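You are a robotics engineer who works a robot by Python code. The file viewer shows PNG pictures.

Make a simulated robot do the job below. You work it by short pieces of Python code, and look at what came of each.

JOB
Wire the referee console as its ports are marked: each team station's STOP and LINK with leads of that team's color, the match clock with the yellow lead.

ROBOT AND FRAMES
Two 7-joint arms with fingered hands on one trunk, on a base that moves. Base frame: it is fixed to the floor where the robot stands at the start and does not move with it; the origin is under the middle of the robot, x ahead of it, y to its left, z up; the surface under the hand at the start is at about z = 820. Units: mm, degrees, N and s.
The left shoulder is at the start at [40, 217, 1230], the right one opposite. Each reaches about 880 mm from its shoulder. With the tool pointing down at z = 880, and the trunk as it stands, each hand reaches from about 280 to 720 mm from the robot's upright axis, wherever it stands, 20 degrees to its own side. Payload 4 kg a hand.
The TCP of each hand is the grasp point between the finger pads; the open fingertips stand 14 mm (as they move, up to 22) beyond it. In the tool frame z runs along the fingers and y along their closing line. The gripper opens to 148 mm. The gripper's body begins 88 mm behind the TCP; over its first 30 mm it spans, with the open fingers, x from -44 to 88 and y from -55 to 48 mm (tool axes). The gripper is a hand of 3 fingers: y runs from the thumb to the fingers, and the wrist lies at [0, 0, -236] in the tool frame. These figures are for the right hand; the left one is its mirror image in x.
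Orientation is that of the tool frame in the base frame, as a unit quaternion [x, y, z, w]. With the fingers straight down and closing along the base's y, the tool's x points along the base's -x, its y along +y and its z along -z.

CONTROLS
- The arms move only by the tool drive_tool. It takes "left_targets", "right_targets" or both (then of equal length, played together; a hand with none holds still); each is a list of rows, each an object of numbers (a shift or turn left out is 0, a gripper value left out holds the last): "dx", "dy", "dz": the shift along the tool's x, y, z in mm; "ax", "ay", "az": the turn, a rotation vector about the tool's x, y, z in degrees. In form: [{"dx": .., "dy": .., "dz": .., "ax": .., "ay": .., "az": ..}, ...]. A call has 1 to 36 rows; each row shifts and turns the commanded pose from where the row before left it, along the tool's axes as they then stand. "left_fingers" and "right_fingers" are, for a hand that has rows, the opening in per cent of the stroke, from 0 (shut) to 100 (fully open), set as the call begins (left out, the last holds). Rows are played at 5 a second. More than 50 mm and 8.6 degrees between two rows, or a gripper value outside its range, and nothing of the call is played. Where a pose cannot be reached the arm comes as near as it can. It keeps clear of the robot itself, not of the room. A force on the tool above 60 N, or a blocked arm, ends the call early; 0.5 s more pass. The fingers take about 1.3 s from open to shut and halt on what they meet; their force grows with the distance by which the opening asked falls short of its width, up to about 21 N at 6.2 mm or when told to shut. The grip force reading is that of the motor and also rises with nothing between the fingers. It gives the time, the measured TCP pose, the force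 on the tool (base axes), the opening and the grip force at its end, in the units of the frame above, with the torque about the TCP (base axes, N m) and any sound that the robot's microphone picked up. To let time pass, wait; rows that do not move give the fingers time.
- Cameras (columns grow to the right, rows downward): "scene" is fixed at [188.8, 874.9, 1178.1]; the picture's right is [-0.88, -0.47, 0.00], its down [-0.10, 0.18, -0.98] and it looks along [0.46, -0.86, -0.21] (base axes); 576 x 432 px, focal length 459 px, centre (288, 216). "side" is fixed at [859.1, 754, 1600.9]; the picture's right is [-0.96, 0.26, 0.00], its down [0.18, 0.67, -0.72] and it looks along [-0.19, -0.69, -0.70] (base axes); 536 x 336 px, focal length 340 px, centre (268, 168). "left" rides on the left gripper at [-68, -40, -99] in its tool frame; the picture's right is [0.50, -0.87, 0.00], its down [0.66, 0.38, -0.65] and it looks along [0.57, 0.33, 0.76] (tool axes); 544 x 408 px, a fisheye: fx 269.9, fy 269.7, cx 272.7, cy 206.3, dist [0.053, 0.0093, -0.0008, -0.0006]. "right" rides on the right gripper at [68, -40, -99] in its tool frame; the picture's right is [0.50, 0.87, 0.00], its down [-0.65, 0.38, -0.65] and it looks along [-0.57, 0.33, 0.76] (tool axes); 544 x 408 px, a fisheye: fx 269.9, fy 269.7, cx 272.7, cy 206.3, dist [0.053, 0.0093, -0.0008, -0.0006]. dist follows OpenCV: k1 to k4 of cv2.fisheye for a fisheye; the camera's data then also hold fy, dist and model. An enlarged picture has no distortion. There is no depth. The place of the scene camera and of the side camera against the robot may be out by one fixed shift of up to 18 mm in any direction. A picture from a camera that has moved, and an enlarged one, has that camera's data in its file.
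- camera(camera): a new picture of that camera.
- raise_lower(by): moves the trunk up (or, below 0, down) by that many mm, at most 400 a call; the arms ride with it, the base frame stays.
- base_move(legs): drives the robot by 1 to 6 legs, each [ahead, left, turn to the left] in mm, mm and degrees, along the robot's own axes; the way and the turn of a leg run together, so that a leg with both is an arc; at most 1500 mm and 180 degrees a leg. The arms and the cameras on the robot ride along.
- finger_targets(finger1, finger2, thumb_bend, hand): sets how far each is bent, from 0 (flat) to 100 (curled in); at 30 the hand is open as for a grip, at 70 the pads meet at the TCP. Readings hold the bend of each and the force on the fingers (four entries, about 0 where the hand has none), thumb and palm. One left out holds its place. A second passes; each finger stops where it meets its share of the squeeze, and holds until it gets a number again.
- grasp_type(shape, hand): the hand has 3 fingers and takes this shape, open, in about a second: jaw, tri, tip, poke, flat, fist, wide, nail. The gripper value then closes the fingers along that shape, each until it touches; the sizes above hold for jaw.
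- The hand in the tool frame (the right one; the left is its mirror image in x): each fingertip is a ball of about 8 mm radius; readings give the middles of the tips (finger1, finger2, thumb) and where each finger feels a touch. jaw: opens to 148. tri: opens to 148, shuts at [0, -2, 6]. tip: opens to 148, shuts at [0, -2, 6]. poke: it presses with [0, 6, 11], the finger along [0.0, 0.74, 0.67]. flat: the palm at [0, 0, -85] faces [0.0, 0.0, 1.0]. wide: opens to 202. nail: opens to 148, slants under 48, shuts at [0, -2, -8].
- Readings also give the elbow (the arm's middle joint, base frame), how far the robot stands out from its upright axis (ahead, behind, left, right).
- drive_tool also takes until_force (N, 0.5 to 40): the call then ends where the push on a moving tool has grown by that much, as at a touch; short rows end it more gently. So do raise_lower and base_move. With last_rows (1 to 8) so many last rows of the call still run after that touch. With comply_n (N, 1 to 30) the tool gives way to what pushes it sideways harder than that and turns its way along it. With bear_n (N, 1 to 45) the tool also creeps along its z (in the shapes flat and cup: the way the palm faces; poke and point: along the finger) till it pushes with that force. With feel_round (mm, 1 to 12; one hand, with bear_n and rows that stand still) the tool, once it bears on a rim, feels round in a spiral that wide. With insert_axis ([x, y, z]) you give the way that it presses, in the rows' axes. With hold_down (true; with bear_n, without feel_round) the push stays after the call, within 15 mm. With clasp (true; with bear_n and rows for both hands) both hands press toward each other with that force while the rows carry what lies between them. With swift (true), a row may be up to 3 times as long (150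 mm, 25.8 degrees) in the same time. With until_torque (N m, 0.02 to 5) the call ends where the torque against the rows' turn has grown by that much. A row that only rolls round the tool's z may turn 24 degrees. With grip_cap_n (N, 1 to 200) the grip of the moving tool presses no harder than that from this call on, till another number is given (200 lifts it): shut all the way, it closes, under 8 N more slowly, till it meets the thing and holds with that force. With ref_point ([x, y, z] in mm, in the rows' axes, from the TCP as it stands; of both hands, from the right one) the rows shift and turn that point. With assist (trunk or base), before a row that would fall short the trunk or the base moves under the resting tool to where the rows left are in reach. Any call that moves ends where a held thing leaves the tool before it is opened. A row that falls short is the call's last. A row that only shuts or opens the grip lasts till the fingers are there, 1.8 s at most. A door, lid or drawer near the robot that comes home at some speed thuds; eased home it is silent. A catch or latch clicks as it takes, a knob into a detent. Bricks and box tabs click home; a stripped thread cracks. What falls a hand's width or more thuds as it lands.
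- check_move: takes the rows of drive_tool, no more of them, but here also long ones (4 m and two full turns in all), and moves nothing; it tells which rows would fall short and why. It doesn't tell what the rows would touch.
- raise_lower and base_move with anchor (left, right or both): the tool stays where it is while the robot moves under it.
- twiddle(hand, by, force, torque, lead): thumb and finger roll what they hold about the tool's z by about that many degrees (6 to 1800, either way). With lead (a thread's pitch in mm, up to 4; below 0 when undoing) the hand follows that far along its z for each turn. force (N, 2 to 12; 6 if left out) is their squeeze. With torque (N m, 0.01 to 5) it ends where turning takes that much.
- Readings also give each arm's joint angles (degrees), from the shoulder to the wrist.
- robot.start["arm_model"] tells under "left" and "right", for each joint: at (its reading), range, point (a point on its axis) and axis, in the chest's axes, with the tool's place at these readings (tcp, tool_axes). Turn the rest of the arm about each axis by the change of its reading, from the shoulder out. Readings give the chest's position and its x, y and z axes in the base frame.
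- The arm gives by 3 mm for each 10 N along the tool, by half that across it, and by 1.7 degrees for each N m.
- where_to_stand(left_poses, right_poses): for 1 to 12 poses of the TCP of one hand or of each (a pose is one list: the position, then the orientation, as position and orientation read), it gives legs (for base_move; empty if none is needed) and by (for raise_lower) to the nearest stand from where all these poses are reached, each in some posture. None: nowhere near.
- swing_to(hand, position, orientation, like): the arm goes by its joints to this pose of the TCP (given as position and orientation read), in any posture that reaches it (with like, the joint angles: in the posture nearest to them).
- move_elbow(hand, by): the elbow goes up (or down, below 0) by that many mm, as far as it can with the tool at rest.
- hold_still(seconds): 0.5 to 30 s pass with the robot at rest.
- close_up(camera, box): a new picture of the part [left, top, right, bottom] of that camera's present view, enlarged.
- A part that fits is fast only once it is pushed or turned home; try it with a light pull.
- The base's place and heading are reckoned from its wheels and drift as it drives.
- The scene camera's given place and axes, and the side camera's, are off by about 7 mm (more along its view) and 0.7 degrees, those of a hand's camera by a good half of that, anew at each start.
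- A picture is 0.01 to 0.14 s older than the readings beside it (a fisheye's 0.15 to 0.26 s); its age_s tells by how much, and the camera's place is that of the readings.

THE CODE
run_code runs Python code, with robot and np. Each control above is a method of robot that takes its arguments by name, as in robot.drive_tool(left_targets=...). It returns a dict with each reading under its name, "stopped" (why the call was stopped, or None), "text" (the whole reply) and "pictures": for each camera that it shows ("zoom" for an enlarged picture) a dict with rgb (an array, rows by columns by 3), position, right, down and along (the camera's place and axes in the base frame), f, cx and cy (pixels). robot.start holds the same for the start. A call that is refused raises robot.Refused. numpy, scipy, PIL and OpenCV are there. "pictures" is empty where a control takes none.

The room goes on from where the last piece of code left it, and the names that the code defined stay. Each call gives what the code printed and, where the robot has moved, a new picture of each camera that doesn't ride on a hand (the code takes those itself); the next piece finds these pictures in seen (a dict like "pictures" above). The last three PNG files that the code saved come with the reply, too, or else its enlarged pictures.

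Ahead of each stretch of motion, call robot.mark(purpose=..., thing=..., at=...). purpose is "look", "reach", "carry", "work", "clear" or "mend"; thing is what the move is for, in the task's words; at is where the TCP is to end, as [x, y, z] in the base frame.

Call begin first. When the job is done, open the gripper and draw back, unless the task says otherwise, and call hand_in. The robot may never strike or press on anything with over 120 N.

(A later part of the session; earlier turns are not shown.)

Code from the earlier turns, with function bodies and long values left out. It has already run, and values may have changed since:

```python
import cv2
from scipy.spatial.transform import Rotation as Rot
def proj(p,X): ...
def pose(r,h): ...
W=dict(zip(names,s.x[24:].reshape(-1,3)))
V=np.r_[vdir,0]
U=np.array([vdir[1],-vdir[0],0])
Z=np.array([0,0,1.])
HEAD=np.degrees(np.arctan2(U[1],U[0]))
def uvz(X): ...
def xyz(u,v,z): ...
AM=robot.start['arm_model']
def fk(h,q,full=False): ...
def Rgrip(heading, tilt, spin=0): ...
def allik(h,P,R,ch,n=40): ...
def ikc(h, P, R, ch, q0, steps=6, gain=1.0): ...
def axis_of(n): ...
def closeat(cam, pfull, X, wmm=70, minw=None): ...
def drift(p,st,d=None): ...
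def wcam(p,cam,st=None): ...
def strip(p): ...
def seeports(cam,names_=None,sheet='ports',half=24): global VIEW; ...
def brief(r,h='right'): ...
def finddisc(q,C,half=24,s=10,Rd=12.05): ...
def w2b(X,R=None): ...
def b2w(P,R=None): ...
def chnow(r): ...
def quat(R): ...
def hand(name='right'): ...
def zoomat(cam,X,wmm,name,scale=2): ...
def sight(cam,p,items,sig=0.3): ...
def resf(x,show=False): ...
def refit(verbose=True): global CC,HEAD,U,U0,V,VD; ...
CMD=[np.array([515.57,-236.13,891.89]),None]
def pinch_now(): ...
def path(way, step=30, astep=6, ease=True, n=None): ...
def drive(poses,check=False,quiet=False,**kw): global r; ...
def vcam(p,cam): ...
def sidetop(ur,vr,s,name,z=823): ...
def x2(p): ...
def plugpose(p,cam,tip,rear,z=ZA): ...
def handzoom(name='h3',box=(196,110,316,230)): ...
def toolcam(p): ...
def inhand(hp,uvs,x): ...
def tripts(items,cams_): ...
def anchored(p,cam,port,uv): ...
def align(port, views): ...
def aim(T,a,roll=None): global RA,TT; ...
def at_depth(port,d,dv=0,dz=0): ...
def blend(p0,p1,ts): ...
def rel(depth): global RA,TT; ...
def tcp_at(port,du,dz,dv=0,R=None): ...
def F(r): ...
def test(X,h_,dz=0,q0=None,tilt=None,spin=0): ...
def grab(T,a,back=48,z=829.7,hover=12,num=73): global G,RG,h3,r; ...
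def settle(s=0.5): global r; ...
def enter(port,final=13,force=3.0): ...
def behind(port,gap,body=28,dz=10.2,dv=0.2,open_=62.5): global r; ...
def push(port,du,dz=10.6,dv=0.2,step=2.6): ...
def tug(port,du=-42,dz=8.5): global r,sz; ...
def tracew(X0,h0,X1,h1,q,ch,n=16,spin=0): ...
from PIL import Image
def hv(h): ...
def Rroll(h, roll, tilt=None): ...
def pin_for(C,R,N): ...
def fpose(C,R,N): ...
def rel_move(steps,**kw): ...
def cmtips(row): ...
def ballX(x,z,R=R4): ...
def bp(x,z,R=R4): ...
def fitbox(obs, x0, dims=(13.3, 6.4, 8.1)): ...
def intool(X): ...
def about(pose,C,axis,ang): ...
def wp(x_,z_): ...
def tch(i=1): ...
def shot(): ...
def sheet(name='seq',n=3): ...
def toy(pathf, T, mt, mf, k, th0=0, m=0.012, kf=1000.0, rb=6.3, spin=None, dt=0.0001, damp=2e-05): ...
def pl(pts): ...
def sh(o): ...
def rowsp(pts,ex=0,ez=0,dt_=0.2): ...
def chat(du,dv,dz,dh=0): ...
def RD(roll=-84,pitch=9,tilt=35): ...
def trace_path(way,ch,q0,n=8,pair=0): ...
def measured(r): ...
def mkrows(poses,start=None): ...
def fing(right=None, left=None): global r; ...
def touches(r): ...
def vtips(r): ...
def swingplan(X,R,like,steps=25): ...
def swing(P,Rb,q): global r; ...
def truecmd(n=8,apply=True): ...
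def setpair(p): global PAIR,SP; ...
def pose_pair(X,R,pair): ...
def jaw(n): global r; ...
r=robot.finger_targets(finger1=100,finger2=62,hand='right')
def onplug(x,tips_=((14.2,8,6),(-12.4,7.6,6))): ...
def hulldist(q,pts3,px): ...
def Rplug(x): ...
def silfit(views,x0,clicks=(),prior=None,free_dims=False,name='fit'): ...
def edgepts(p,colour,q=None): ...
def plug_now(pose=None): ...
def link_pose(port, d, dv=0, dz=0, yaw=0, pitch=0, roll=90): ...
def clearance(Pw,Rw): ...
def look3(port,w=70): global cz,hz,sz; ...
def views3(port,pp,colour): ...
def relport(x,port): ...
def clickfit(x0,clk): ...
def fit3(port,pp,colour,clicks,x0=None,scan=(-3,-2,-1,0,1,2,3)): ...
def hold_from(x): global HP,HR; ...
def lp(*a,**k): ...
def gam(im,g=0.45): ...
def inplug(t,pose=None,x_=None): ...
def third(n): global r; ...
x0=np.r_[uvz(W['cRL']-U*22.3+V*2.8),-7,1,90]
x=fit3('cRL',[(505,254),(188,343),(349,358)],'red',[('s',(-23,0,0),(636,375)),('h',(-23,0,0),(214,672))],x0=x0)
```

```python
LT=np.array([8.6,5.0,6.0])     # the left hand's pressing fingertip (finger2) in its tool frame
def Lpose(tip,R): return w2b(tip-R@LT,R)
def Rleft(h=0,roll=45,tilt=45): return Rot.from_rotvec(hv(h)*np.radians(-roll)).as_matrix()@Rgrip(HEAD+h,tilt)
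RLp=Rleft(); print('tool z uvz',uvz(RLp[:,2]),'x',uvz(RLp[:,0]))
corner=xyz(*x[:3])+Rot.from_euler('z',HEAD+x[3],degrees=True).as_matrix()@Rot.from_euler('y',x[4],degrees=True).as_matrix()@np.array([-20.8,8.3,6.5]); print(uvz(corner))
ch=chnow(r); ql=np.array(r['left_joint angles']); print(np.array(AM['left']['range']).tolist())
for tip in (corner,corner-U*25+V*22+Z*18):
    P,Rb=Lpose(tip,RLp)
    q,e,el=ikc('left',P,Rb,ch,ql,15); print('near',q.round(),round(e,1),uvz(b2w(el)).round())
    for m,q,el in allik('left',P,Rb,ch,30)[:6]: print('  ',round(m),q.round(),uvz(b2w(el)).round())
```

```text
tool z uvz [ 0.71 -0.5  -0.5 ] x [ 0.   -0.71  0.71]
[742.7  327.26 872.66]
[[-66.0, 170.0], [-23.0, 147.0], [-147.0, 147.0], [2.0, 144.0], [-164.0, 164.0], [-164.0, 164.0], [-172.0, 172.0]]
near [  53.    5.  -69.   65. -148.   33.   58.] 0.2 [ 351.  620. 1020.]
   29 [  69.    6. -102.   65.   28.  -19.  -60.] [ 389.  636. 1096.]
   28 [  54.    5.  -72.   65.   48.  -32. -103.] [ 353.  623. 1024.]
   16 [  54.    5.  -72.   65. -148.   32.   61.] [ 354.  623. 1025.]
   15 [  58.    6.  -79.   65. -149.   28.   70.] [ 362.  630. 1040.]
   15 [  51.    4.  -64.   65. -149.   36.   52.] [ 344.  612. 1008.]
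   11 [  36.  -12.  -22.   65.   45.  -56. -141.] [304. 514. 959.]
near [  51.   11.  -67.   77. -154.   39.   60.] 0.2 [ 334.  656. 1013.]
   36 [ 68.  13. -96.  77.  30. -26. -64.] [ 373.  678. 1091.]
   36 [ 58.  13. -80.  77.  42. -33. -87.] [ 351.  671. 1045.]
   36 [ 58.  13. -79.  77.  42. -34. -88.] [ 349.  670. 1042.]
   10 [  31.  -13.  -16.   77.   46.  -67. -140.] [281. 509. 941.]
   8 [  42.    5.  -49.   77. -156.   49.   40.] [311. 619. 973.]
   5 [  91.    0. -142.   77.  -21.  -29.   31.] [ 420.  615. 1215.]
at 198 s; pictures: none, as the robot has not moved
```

```python
def lswingplan(P,Rb,like,steps=6,tip=None):
    c,Rc=chnow(r); q,e,el=ikc('left',P,Rb,(c,Rc),np.array(like,float),steps); print('q',np.round(q),round(e,1),'elbow',np.round(uvz(b2w(el))))
    for t in np.linspace(0,1,9):
        qq=np.array(r['left_joint angles'])*(1-t)+q*t; p,Rt,pts,_=fk('left',qq,True)
        f=lambda X:np.round(uvz(b2w(c+Rc@X))).astype(int)
        print('   tcp',f(p),'cam',f(p+Rt@np.array([-68,-40,-99])),'wrist',f(pts[5]),'elbow',f(pts[3]))
    return P,Rb,q
pre=corner-U*28+V*22+Z*22
P,Rb=Lpose(pre,RLp)
a1=lswingplan(P,Rb,[53,10,-72,77,-150,37,62],2); a2=lswingplan(P,Rb,[62,13,-86,77,38,-30,-78],2)
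```

```text
q [  52.   12.  -68.   79. -155.   40.   62.] 0.1 elbow [ 334.  659. 1014.]
   tcp [ 473  526 1164] cam [ 548  503 1263] wrist [ 473  526 1399] elbow [ 331  762 1353]
   tcp [ 529  502 1129] cam [ 594  502 1238] wrist [ 499  523 1362] elbow [ 351  755 1314]
   tcp [ 579  476 1096] cam [ 631  502 1208] wrist [ 522  519 1320] elbow [ 366  745 1272]
   tcp [ 622  452 1063] cam [ 660  503 1172] wrist [ 541  514 1275] elbow [ 375  735 1228]
   tcp [ 658  429 1031] cam [ 679  504 1131] wrist [ 554  509 1227] elbow [ 379  722 1184]
   tcp [685 409 998] cam [ 690  503 1083] wrist [ 562  503 1176] elbow [ 376  709 1139]
   tcp [705 392 965] cam [ 692  499 1030] wrist [ 564  496 1122] elbow [ 368  694 1096]
   tcp [714 376 930] cam [686 491 974] wrist [ 559  488 1067] elbow [ 354  677 1054]
   tcp [714 361 894] cam [672 479 915] wrist [ 547  479 1012] elbow [ 334  659 1014]
q [ 61.  14. -84.  79.  39. -32. -80.] 0.1 elbow [ 356.  677. 1058.]
   tcp [ 473  526 1164] cam [ 548  503 1263] wrist [ 473  526 1399] elbow [ 331  762 1353]
   tcp [ 469  451 1138] cam [ 551  445 1234] wrist [ 500  524 1360] elbow [ 349  756 1319]
   tcp [ 470  375 1140] cam [ 560  398 1226] wrist [ 523  521 1317] elbow [ 363  748 1284]
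   tcp [ 492  315 1162] cam [ 584  372 1227] wrist [ 541  518 1271] elbow [ 372  739 1246]
   tcp [ 543  280 1182] cam [ 624  371 1217] wrist [ 554  512 1222] elbow [ 378  729 1208]
   tcp [ 615  277 1174] cam [ 669  391 1179] wrist [ 562  506 1170] elbow [ 379  718 1170]
   tcp [ 686  297 1120] cam [ 701  423 1110] wrist [ 563  498 1118] elbow [ 376  705 1132]
   tcp [ 726  330 1020] cam [ 704  455 1016] wrist [ 558  489 1065] elbow [ 368  692 1094]
   tcp [714 361 894] cam [672 479 915] wrist [ 547  479 1012] elbow [ 356  677 1058]
at 198 s; pictures: none, as the robot has not moved
```

```python
robot.mark(purpose='reach',thing='rear of the red LINK plug, to press it home with a left fingertip',at=list(map(float,a1[0])))
third(97)
r=robot.finger_targets(finger1=61,finger2=61,thumb_bend=100,hand='left'); print(r['left_bend'])
r=robot.swing_to(hand='left',position=list(map(float,a1[0])),orientation=quat(a1[1]),like=list(map(float,a1[2])))
CML=[a1[0].copy(),a1[1].copy()]; brief(r,'left')
r=robot.finger_targets(finger1=69,finger2=69,hand='left'); print(r['left_bend'],r['left_fingertips'],r['left_finger forces']); brief(r); touches(r); F(r)
def lzoom(name='lz',box=(168,80,318,230)):
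    p=robot.close_up(camera='left',box=list(box))['pictures']['zoom']
    im=Image.fromarray(p['rgb']); im=im.resize((im.width*2,im.height*2),Image.LANCZOS); im.save(name+'.png')
    q=dict(p); q['f']*=2; q['cx']*=2; q['cy']*=2; q['rgb']=np.array(im); return q
hz=handzoom('hz',(190,110,370,290)); sz=zoomat('side',W['cRL']-U*45+V*20,150,'sz'); lz=lzoom('lz',(190,90,370,270))
```

```text
t 198.5 bend [90.0, 69.0, 66.0] ff [0.1, 3.4, 0.0, 0.0, 3.2, 0.0] tips [[-0.3, 19.8, -25.6], [8.0, 2.7, 6.5], [-16.4, 9.7, 8.1]]
   touch f2 x 3.6 down 8.3 fwd -0.7
   touch th x -10.0 down 11.1 fwd -1.6
[61.0, 61.0, 100.0]
t 203.8 stop None P [778.3 205.6 892.7] uvz [714.1 371.6 892.7] F [-0.4, -0.1, 0.2] T [-0.02, 0.0, -0.01] q [  50.   11.  -64.   80. -156.   43.   58.] base [143.7, 308.8, 1.0]
   bend [61.0, 61.0, 100.0] ff [0.0, 0.0, 0.0, 0.1, 0.0, 0.0] tips [[-20.3, 12.9, 6.0], [21.1, 13.4, 6.4], [-0.6, 28.7, -37.5]] grip 0.0
   > right_touch: [-, [-5.7, -0.6, 6.1], [-1.4, -13.4, 8.7]]
[68.0, 69.0, 100.0] [[-8.9, 6.3, 6.0], [8.3, 5.1, 5.7], [-0.5, 28.9, -38.1]] [0.1, 0.0, 0.0, 0.0, 0.0, 0.0]
t 204.7 stop None P [812.8 136.2 861.5] uvz [763.01 311.48 861.5 ] F [-1.2, 0.4, 0.3] T [0.02, 0.0, 0.03] q [  26.   30.  -33.   71.  -55.   22. -113.] base [143.7, 308.8, 1.0]
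   bend [90.0, 69.0, 34.0] ff [0.1, 3.7, 0.0, 0.1, 3.3, 0.0] tips [[-17.0, -10.2, -25.6], [-6.3, 5.6, 6.5], [-0.2, -19.0, 8.1]] grip 4.1
   > right_touch: [-, [-5.1, -0.2, 5.5], [-0.6, -13.0, 8.0]]
   touch f2 x 2.4 down 7.1 fwd -0.5
   touch th x -11.0 down 10.6 fwd -1.2
   force u,v,z [-1.49  0.02 -0.34]
at 205 s; pictures: scene, side, hz.png, sz.png, lz.png
```

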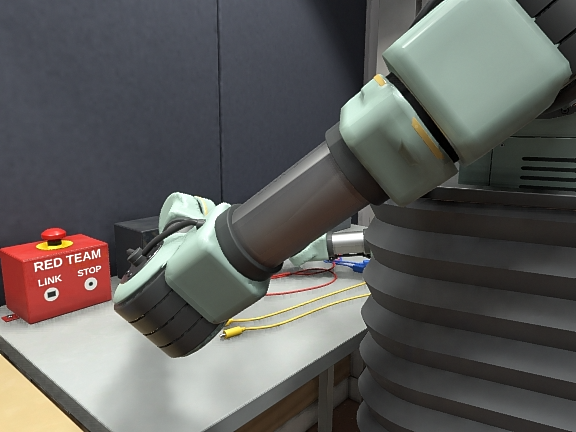

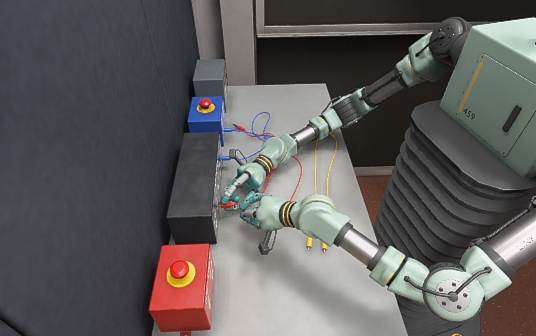

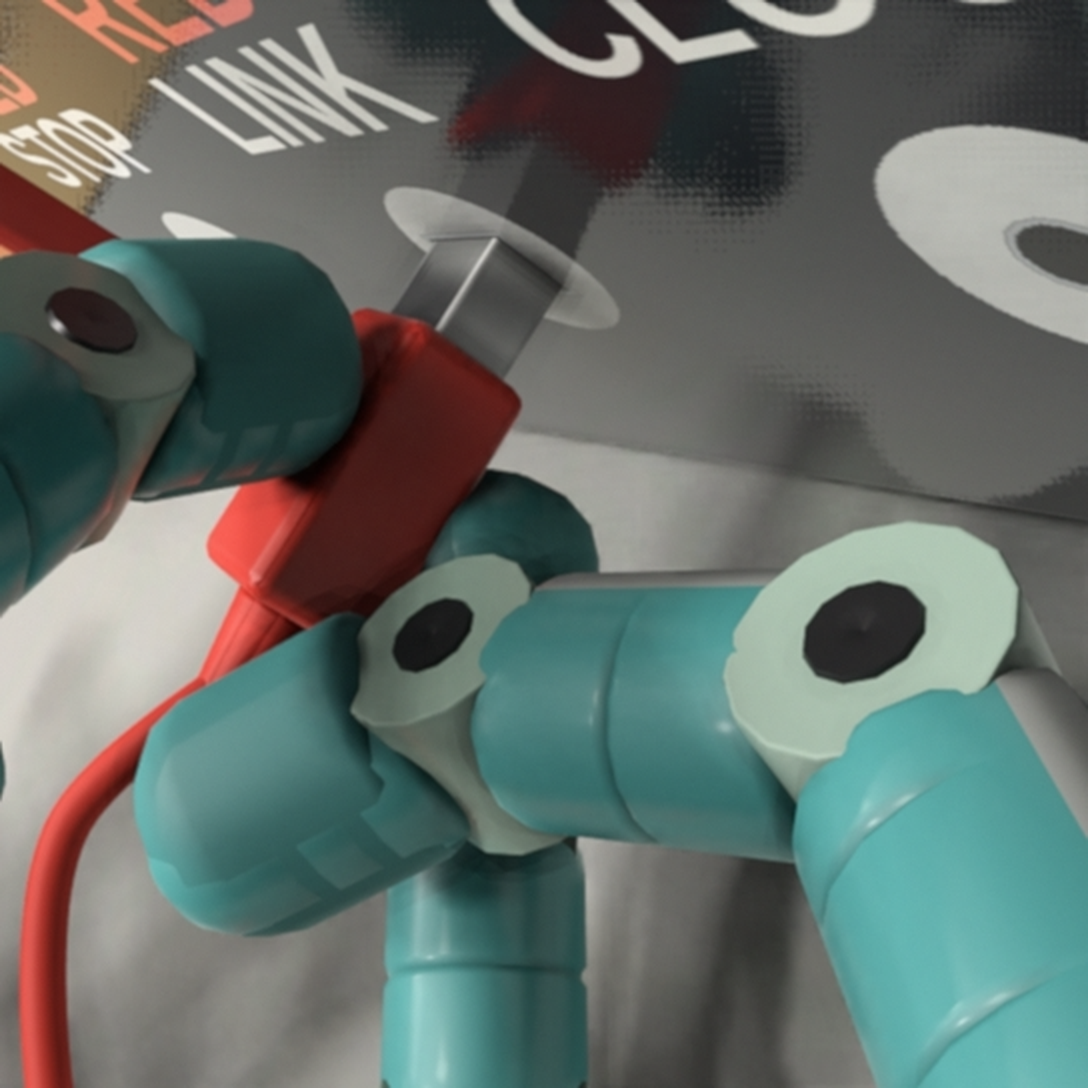

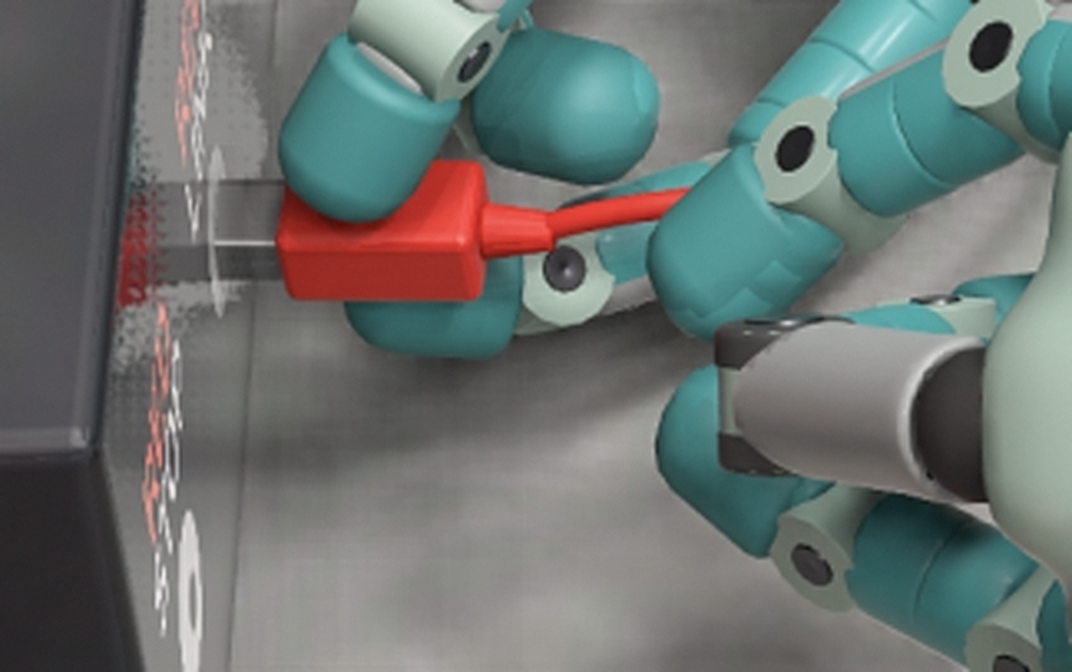

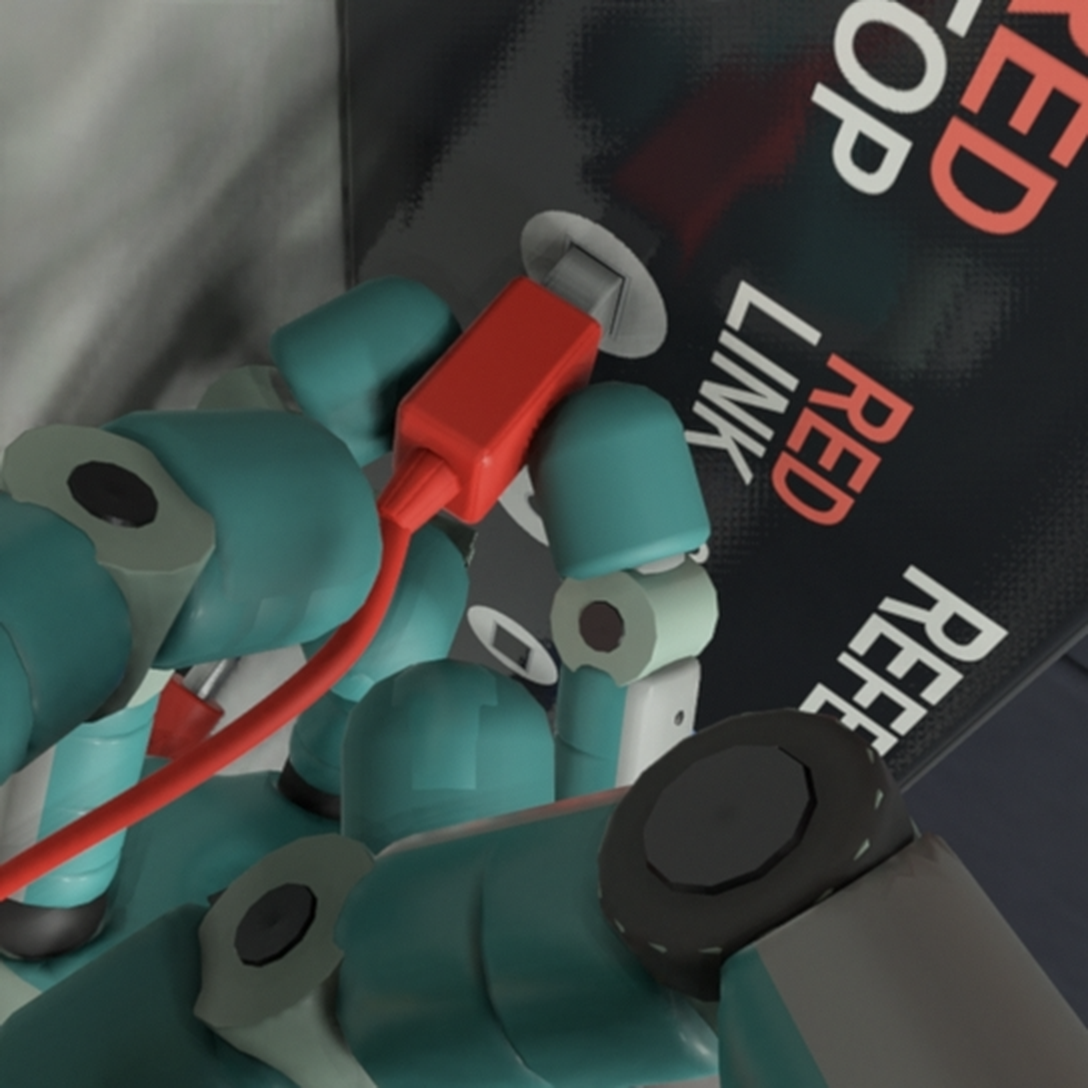

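```python
def fitL(port,pp,colour,clicks,x0):
    vs=[]; cm={}
    for key,p_,c,uv in zip('hsl',(hz,sz,lz),('right','side','left'),pp):
        if uv is None: continue
        q_=anchored(p_,c,port,uv); cm[key]=q_; vs.append((q_,edgepts(p_,colour,q_ if key=='h' else None)))
    ck=[(cm[c],pt,px,0.3) for c,pt,px in clicks]
    x=silfit(vs[::-1],x0,clicks=ck); relport(x,port); return x,cm
x,cm=fitL('cRL',[(501,256),(217,232),(593,283)],'red',[('s',(-23,0,0),(550,230)),('l',(-23,0,0),(397,514))],np.r_[uvz(W['cRL']-U*23.5+V*3.2+Z*1.5),-7,3,90])
hold_from(x); print([inplug(t).round(1).tolist() for t in vtips(r)])
Pl,Rl=b2w(*pose(r,'left')); tipL=Pl+Rl@LT; print('left tip',uvz(tipL),'cmd',uvz(pre))
ims=[]
for key,p_ in (('s',sz),('l',lz)):
    q=cm[key]; im=np.ascontiguousarray(p_['rgb']).copy(); off=(q['position']-wcam(p_,'left')['position']) if key=='l' else 0
    for t in ((8.5,5,6),(-8.7,5.7,6)):
        X=Pl+Rl@np.array(t)+off; c=proj(q,X); rad=7.5*q['f']/((X-q['position'])@q['along'])
        cv2.circle(im,(int(c[0]),int(c[1])),int(rad),(255,255,0),1)
    Image.fromarray(im).save('o'+key+'.png')
```

```text
right port residual [-2.25 -0.03 -1.56]
   side port residual [-0.22  0.37 -0.35]
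   left port residual [-2.31 -1.01 -1.65]
centre [760.4 312.7 865. ] head -5.9 pitch 3.3 roll 89.4 sd [0.  0.  0.  0.3 0.2 0.4] n [80, 85, 66] rms 0.7 
   tip - port uvz [ 2.52 -0.48  0.22]
   plug in hand: x -1.4 down 2.3 fwd -0.2 ypr [15.   1.3 -5.4]
[[-26.8, -21.6, 4.1], [2.7, -4.5, -10.9], [4.5, -1.3, 14.3]]
left tip [714.64 348.98 893.33] cmd [714.7  349.26 894.66]
at 205 s; pictures: fit.png, os.png, ol.png
```

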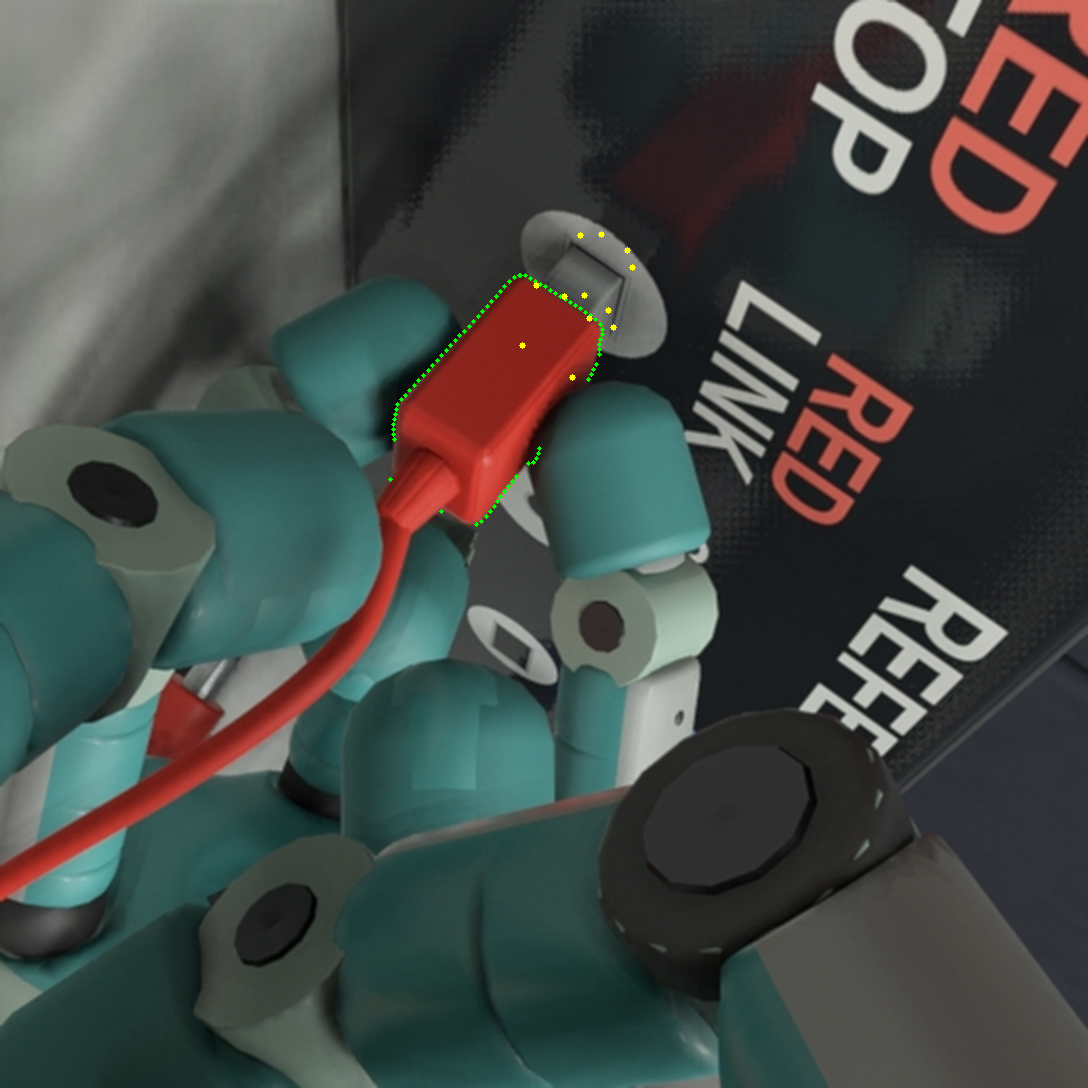

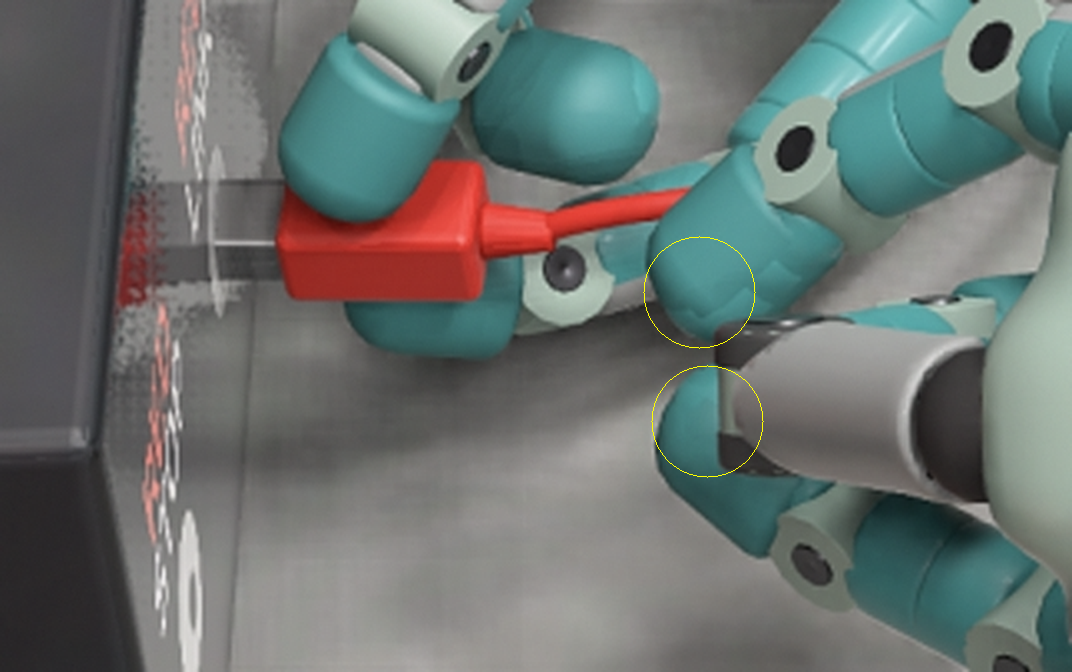

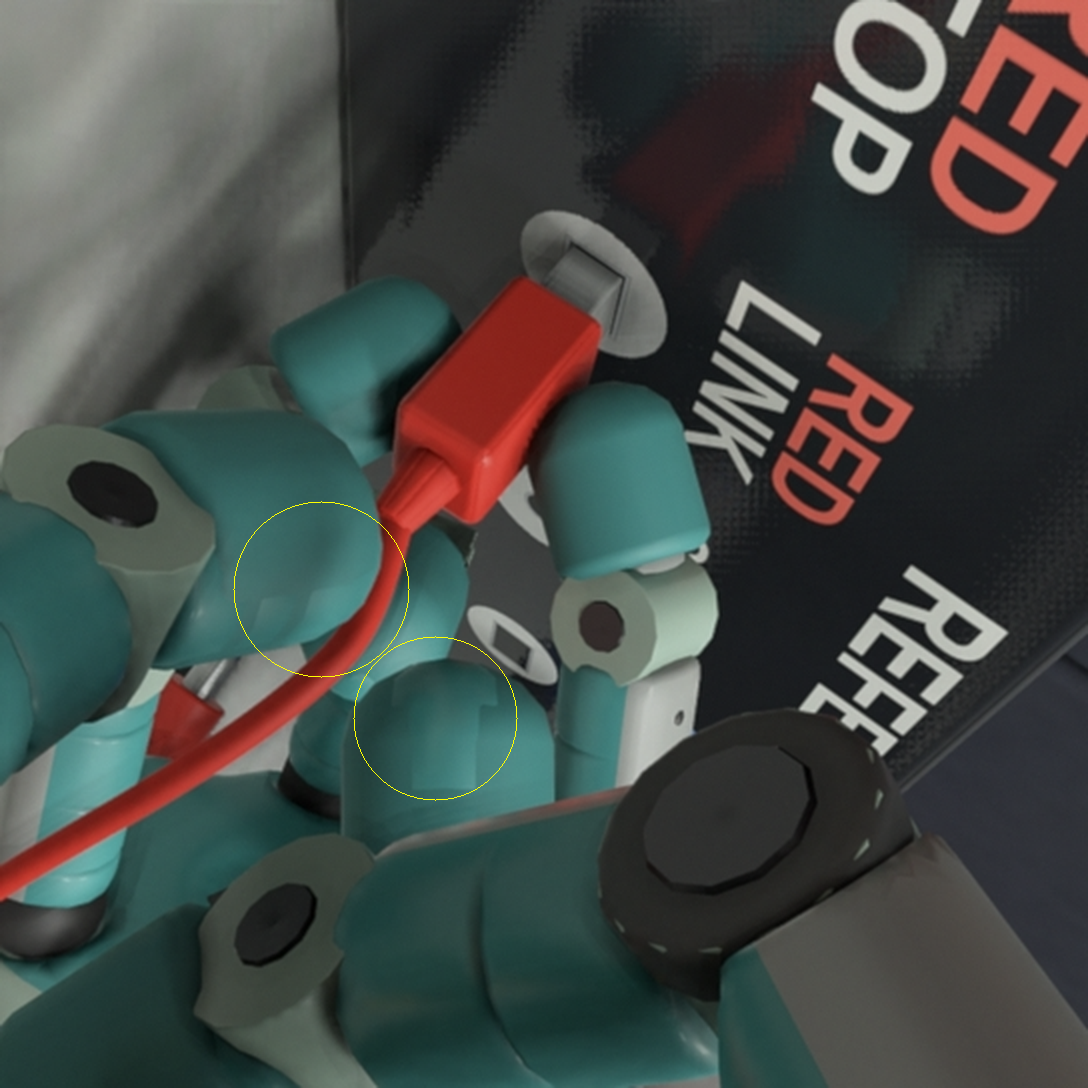

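```python
def mkrowsL(poses):
    P,R=CML; rows=[]
    for P2,R2 in poses:
        d=R.T@(P2-P); a_=np.degrees(Rot.from_matrix(R.T@R2).as_rotvec())
        rows.append(dict(zip(('dx','dy','dz','ax','ay','az'),[round(float(x),3) for x in np.r_[d,a_]]))); P,R=P2,R2
    return rows
def FL(r):
    print('   left force u,v,z',uvz(np.array(r.get('left_mean force',r['left_ft_force']))),'ff',r['left_finger forces'],'touch',r.get('left_touch'))
def drive2(pl,pr=None,check=False,**kw):
    global r
    a=dict(left_targets=mkrowsL(pl))
    if pr is not None: a['right_targets']=mkrows(pr)
    if check: print('check:',robot.check_move(**a)['text'][:600]); return
    r=robot.drive_tool(**a,**kw)
    if r['stopped']:
        CML[:]=list(pose(r,'left'))
        if pr is not None: CMD[:]=list(measured(r))
    else:
        CML[:]=pl[-1]
        if pr is not None: CMD[:]=pr[-1]
    brief(r,'left'); print('   left meas-cmd',uvz(pose(r,'left')[0]-pl[-1][0]),'| right',uvz(measured(r)[0]-CMD[0]),'ff',r['right_finger forces']); FL(r); F(r)
    return r
LC=LT+np.array([4,2,-2.])
def Lat(port,depth,back=0,dv=0,dz=0,R=None):
    R=RLp if R is None else R
    return w2b(W[port]+U*(depth-26.5-22.3-back)+V*(10.0+dv)+Z*(8.4+dz)-R@LC,R)
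def shiftR(d): 
    P0,R0=b2w(*CMD); return w2b(P0+d,R0)
tg=Lat('cRL',3,3,0.3,1.0); mid=Lat('cRL',3,9,5,6)
pl=blend(CML,mid,[.3,.7,1])+blend(mid,tg,[.55,.9,1,1])
dR=U*0.6-V*2.2-Z*1.2
pr=[shiftR(dR*k) for k in (.3,.7,1,1,1,1,1)]
drive2(pl,pr,check=True)
```

```text
check: every row is in reach
left fingertips at the last pose, as now bent (base frame): [[796.0, 176.0, 857.0], [794.0, 164.0, 870.0], [751.0, 190.0, 874.0]]
right fingertips at the last pose, as now bent (base frame): [[782.0, 135.0, 869.0], [814.0, 142.0, 852.0], [818.0, 143.0, 878.0]]
at 205 s; pictures: scene, side
```

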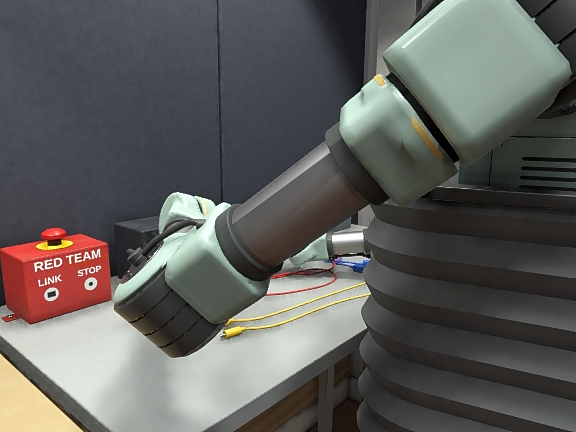

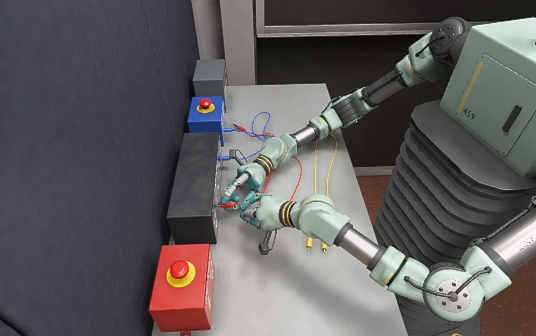

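```python
drive2(pl,pr); touches(r)
hz=handzoom('hz',(190,110,370,290)); sz=zoomat('side',W['cRL']-U*35+V*10,110,'sz'); lz=lzoom('lz',(190,110,370,290))
```

```text
t 206.3 stop None P [797.  176.1 868.6] uvz [738.82 346.93 868.6 ] F [-0.6, 0.7, -0.1] T [-0.01, -0.03, -0.01] q [  50.    4.  -65.   67. -152.   36.   54.] base [143.7, 308.8, 1.0]
   bend [69.0, 69.0, 100.0] ff [0.0, 0.0, 0.0, 0.0, 0.1, 0.0] tips [[-9.3, 5.1, 6.1], [8.0, 4.3, 6.7], [-0.3, 27.9, -42.2]] grip 0.1
   > right_touch: [-, [-5.9, 0.7, 5.8], [-0.8, -14.5, 8.0]]
   > left joints allow a turn about the tool's z of: [280.0, -160.0]
   > right joints allow a turn about the tool's z of: [360.0, -60.0]
   left meas-cmd [ 1.06  0.76 -0.66] | right [-0.78  1.22 -1.18] ff [0.0, 3.3, 0.0, 0.1, 4.3, 0.0]
   left force u,v,z [-0.74  0.55 -0.1 ] ff [0.0, 0.0, 0.0, 0.0, 0.1, 0.0] touch None
   force u,v,z [-1.17  0.66  1.1 ]
   touch f2 x 3.6 down 7.5 fwd -0.6
   touch th x -12.2 down 11.1 fwd -1.9
at 206 s; pictures: scene, side, hz.png, sz.png, lz.png
```

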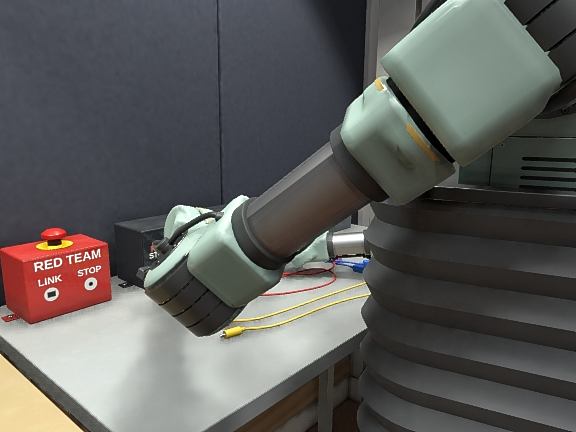

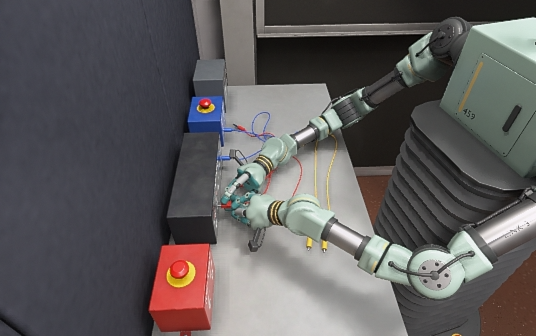

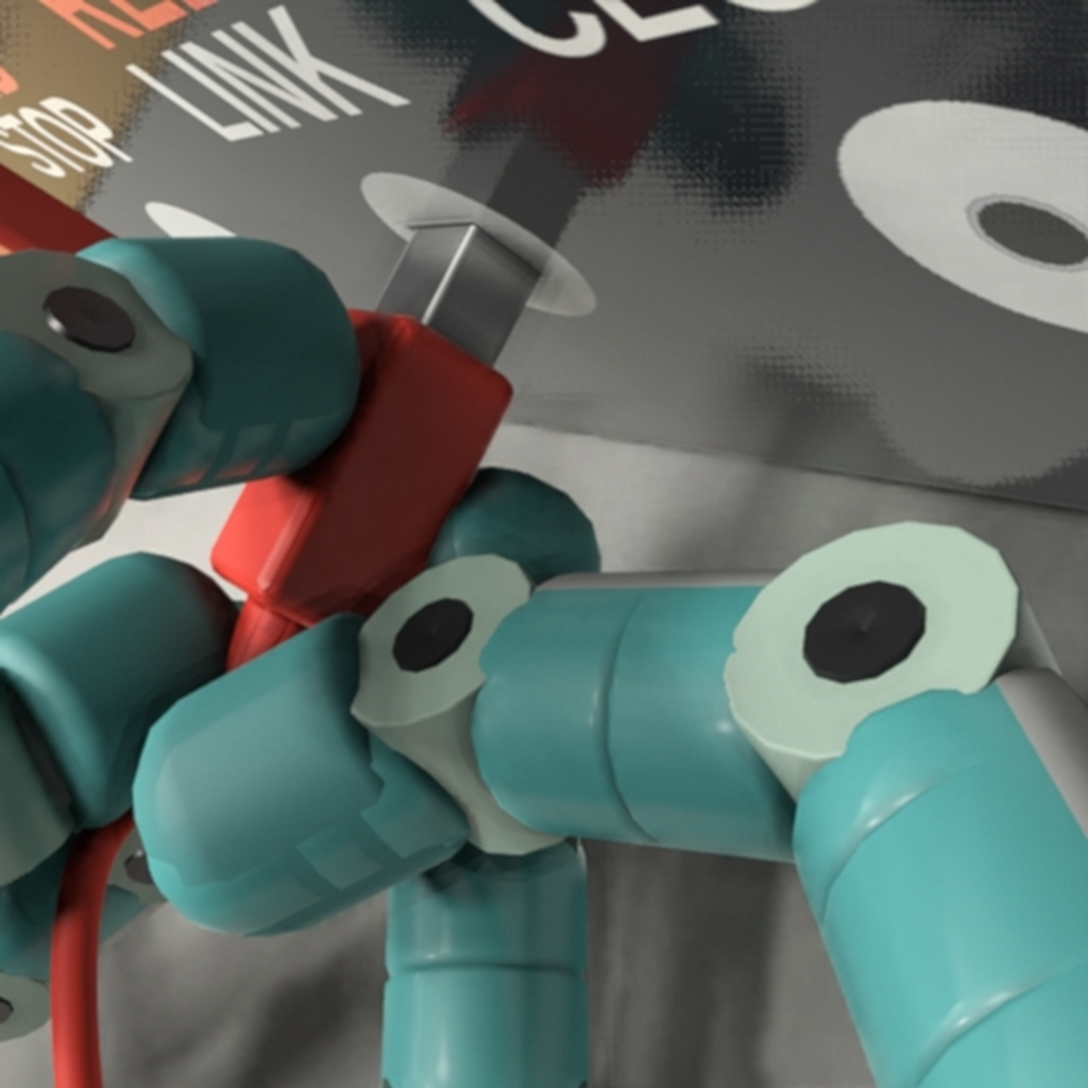

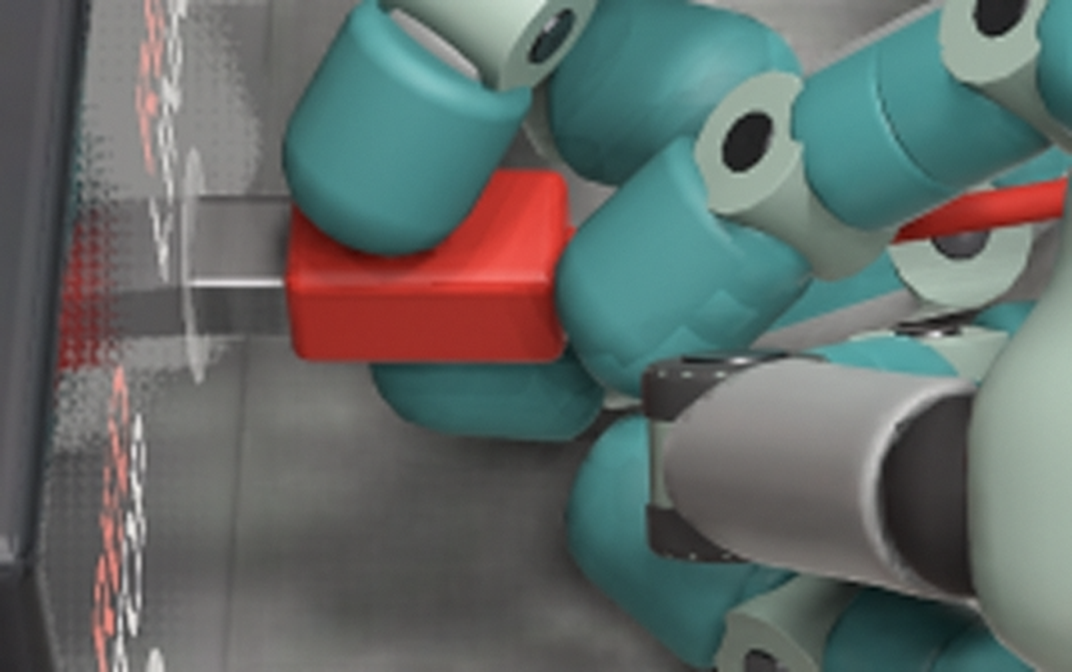

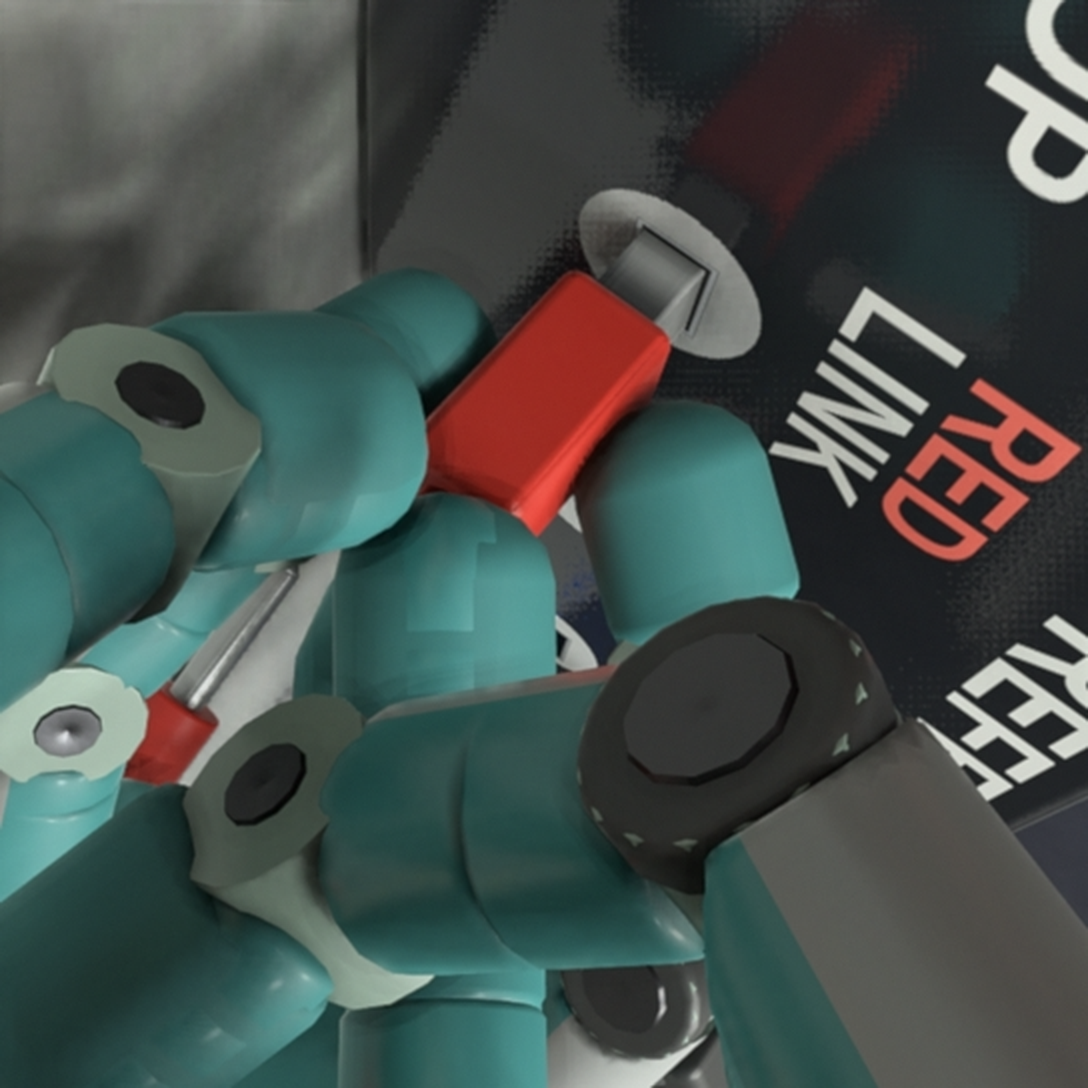

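```python
robot.mark(purpose='work',thing='red LINK plug into the console RED LINK port',at=list(map(float,shiftR(U*6)[0])))
def shiftL(d):
    P0,R0=b2w(*CML); return w2b(P0+d,R0)
L=[2,3.5,5,6.5,8,9,9,9]; Rr_=[0.4,1,2,3.2,4.5,5.5,5.5,5.5]
pl=[shiftL(U*a-V*min(a/6,1)*0.8-Z*min(a/6,1)*0.5) for a in L]; pr=[shiftR(U*a-V*min(a/3,1)*0.6+Z*min(a,1)*0.4) for a in Rr_]
drive2(pl,pr,until_force=12); touches(r)
hz=handzoom('hz',(190,110,370,290)); sz=zoomat('side',W['cRL']-U*35+V*10,110,'sz'); lz=lzoom('lz',(190,110,370,290))
```

```text
t 208.5 stop None P [804.6 173.8 868.9] uvz [746.74 346.35 868.9 ] F [-0.2, -0.4, -0.2] T [0.01, 0.01, 0.03] q [  51.    4.  -65.   64. -149.   35.   53.] base [143.7, 308.8, 1.0]
   bend [69.0, 69.0, 100.0] ff [0.0, 0.0, 0.0, 0.0, 0.1, 0.0] tips [[-9.3, 5.1, 6.1], [8.3, 5.1, 6.3], [-0.3, 27.9, -42.2]] grip 0.1
   > right_touch: [-, [-5.6, 0.1, 5.7], [-1.1, -13.3, 7.5]]
   > left joints allow a turn about the tool's z of: [290.0, -160.0]
   > right joints allow a turn about the tool's z of: [360.0, -60.0]
   left meas-cmd [-0.02  0.95  0.14] | right [-1.68  0.52  0.06] ff [0.1, 3.8, 0.2, 0.1, 4.1, 0.0]
   left force u,v,z [-0.    0.33 -0.29] ff [0.0, 0.0, 0.0, 0.0, 0.1, 0.0] touch None
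   force u,v,z [-4.02 -1.31  0.59]
   touch f2 x 2.9 down 7.4 fwd -0.7
   touch th x -11.0 down 10.5 fwd -1.9
at 209 s; pictures: scene, side, hz.png, sz.png, lz.png
```

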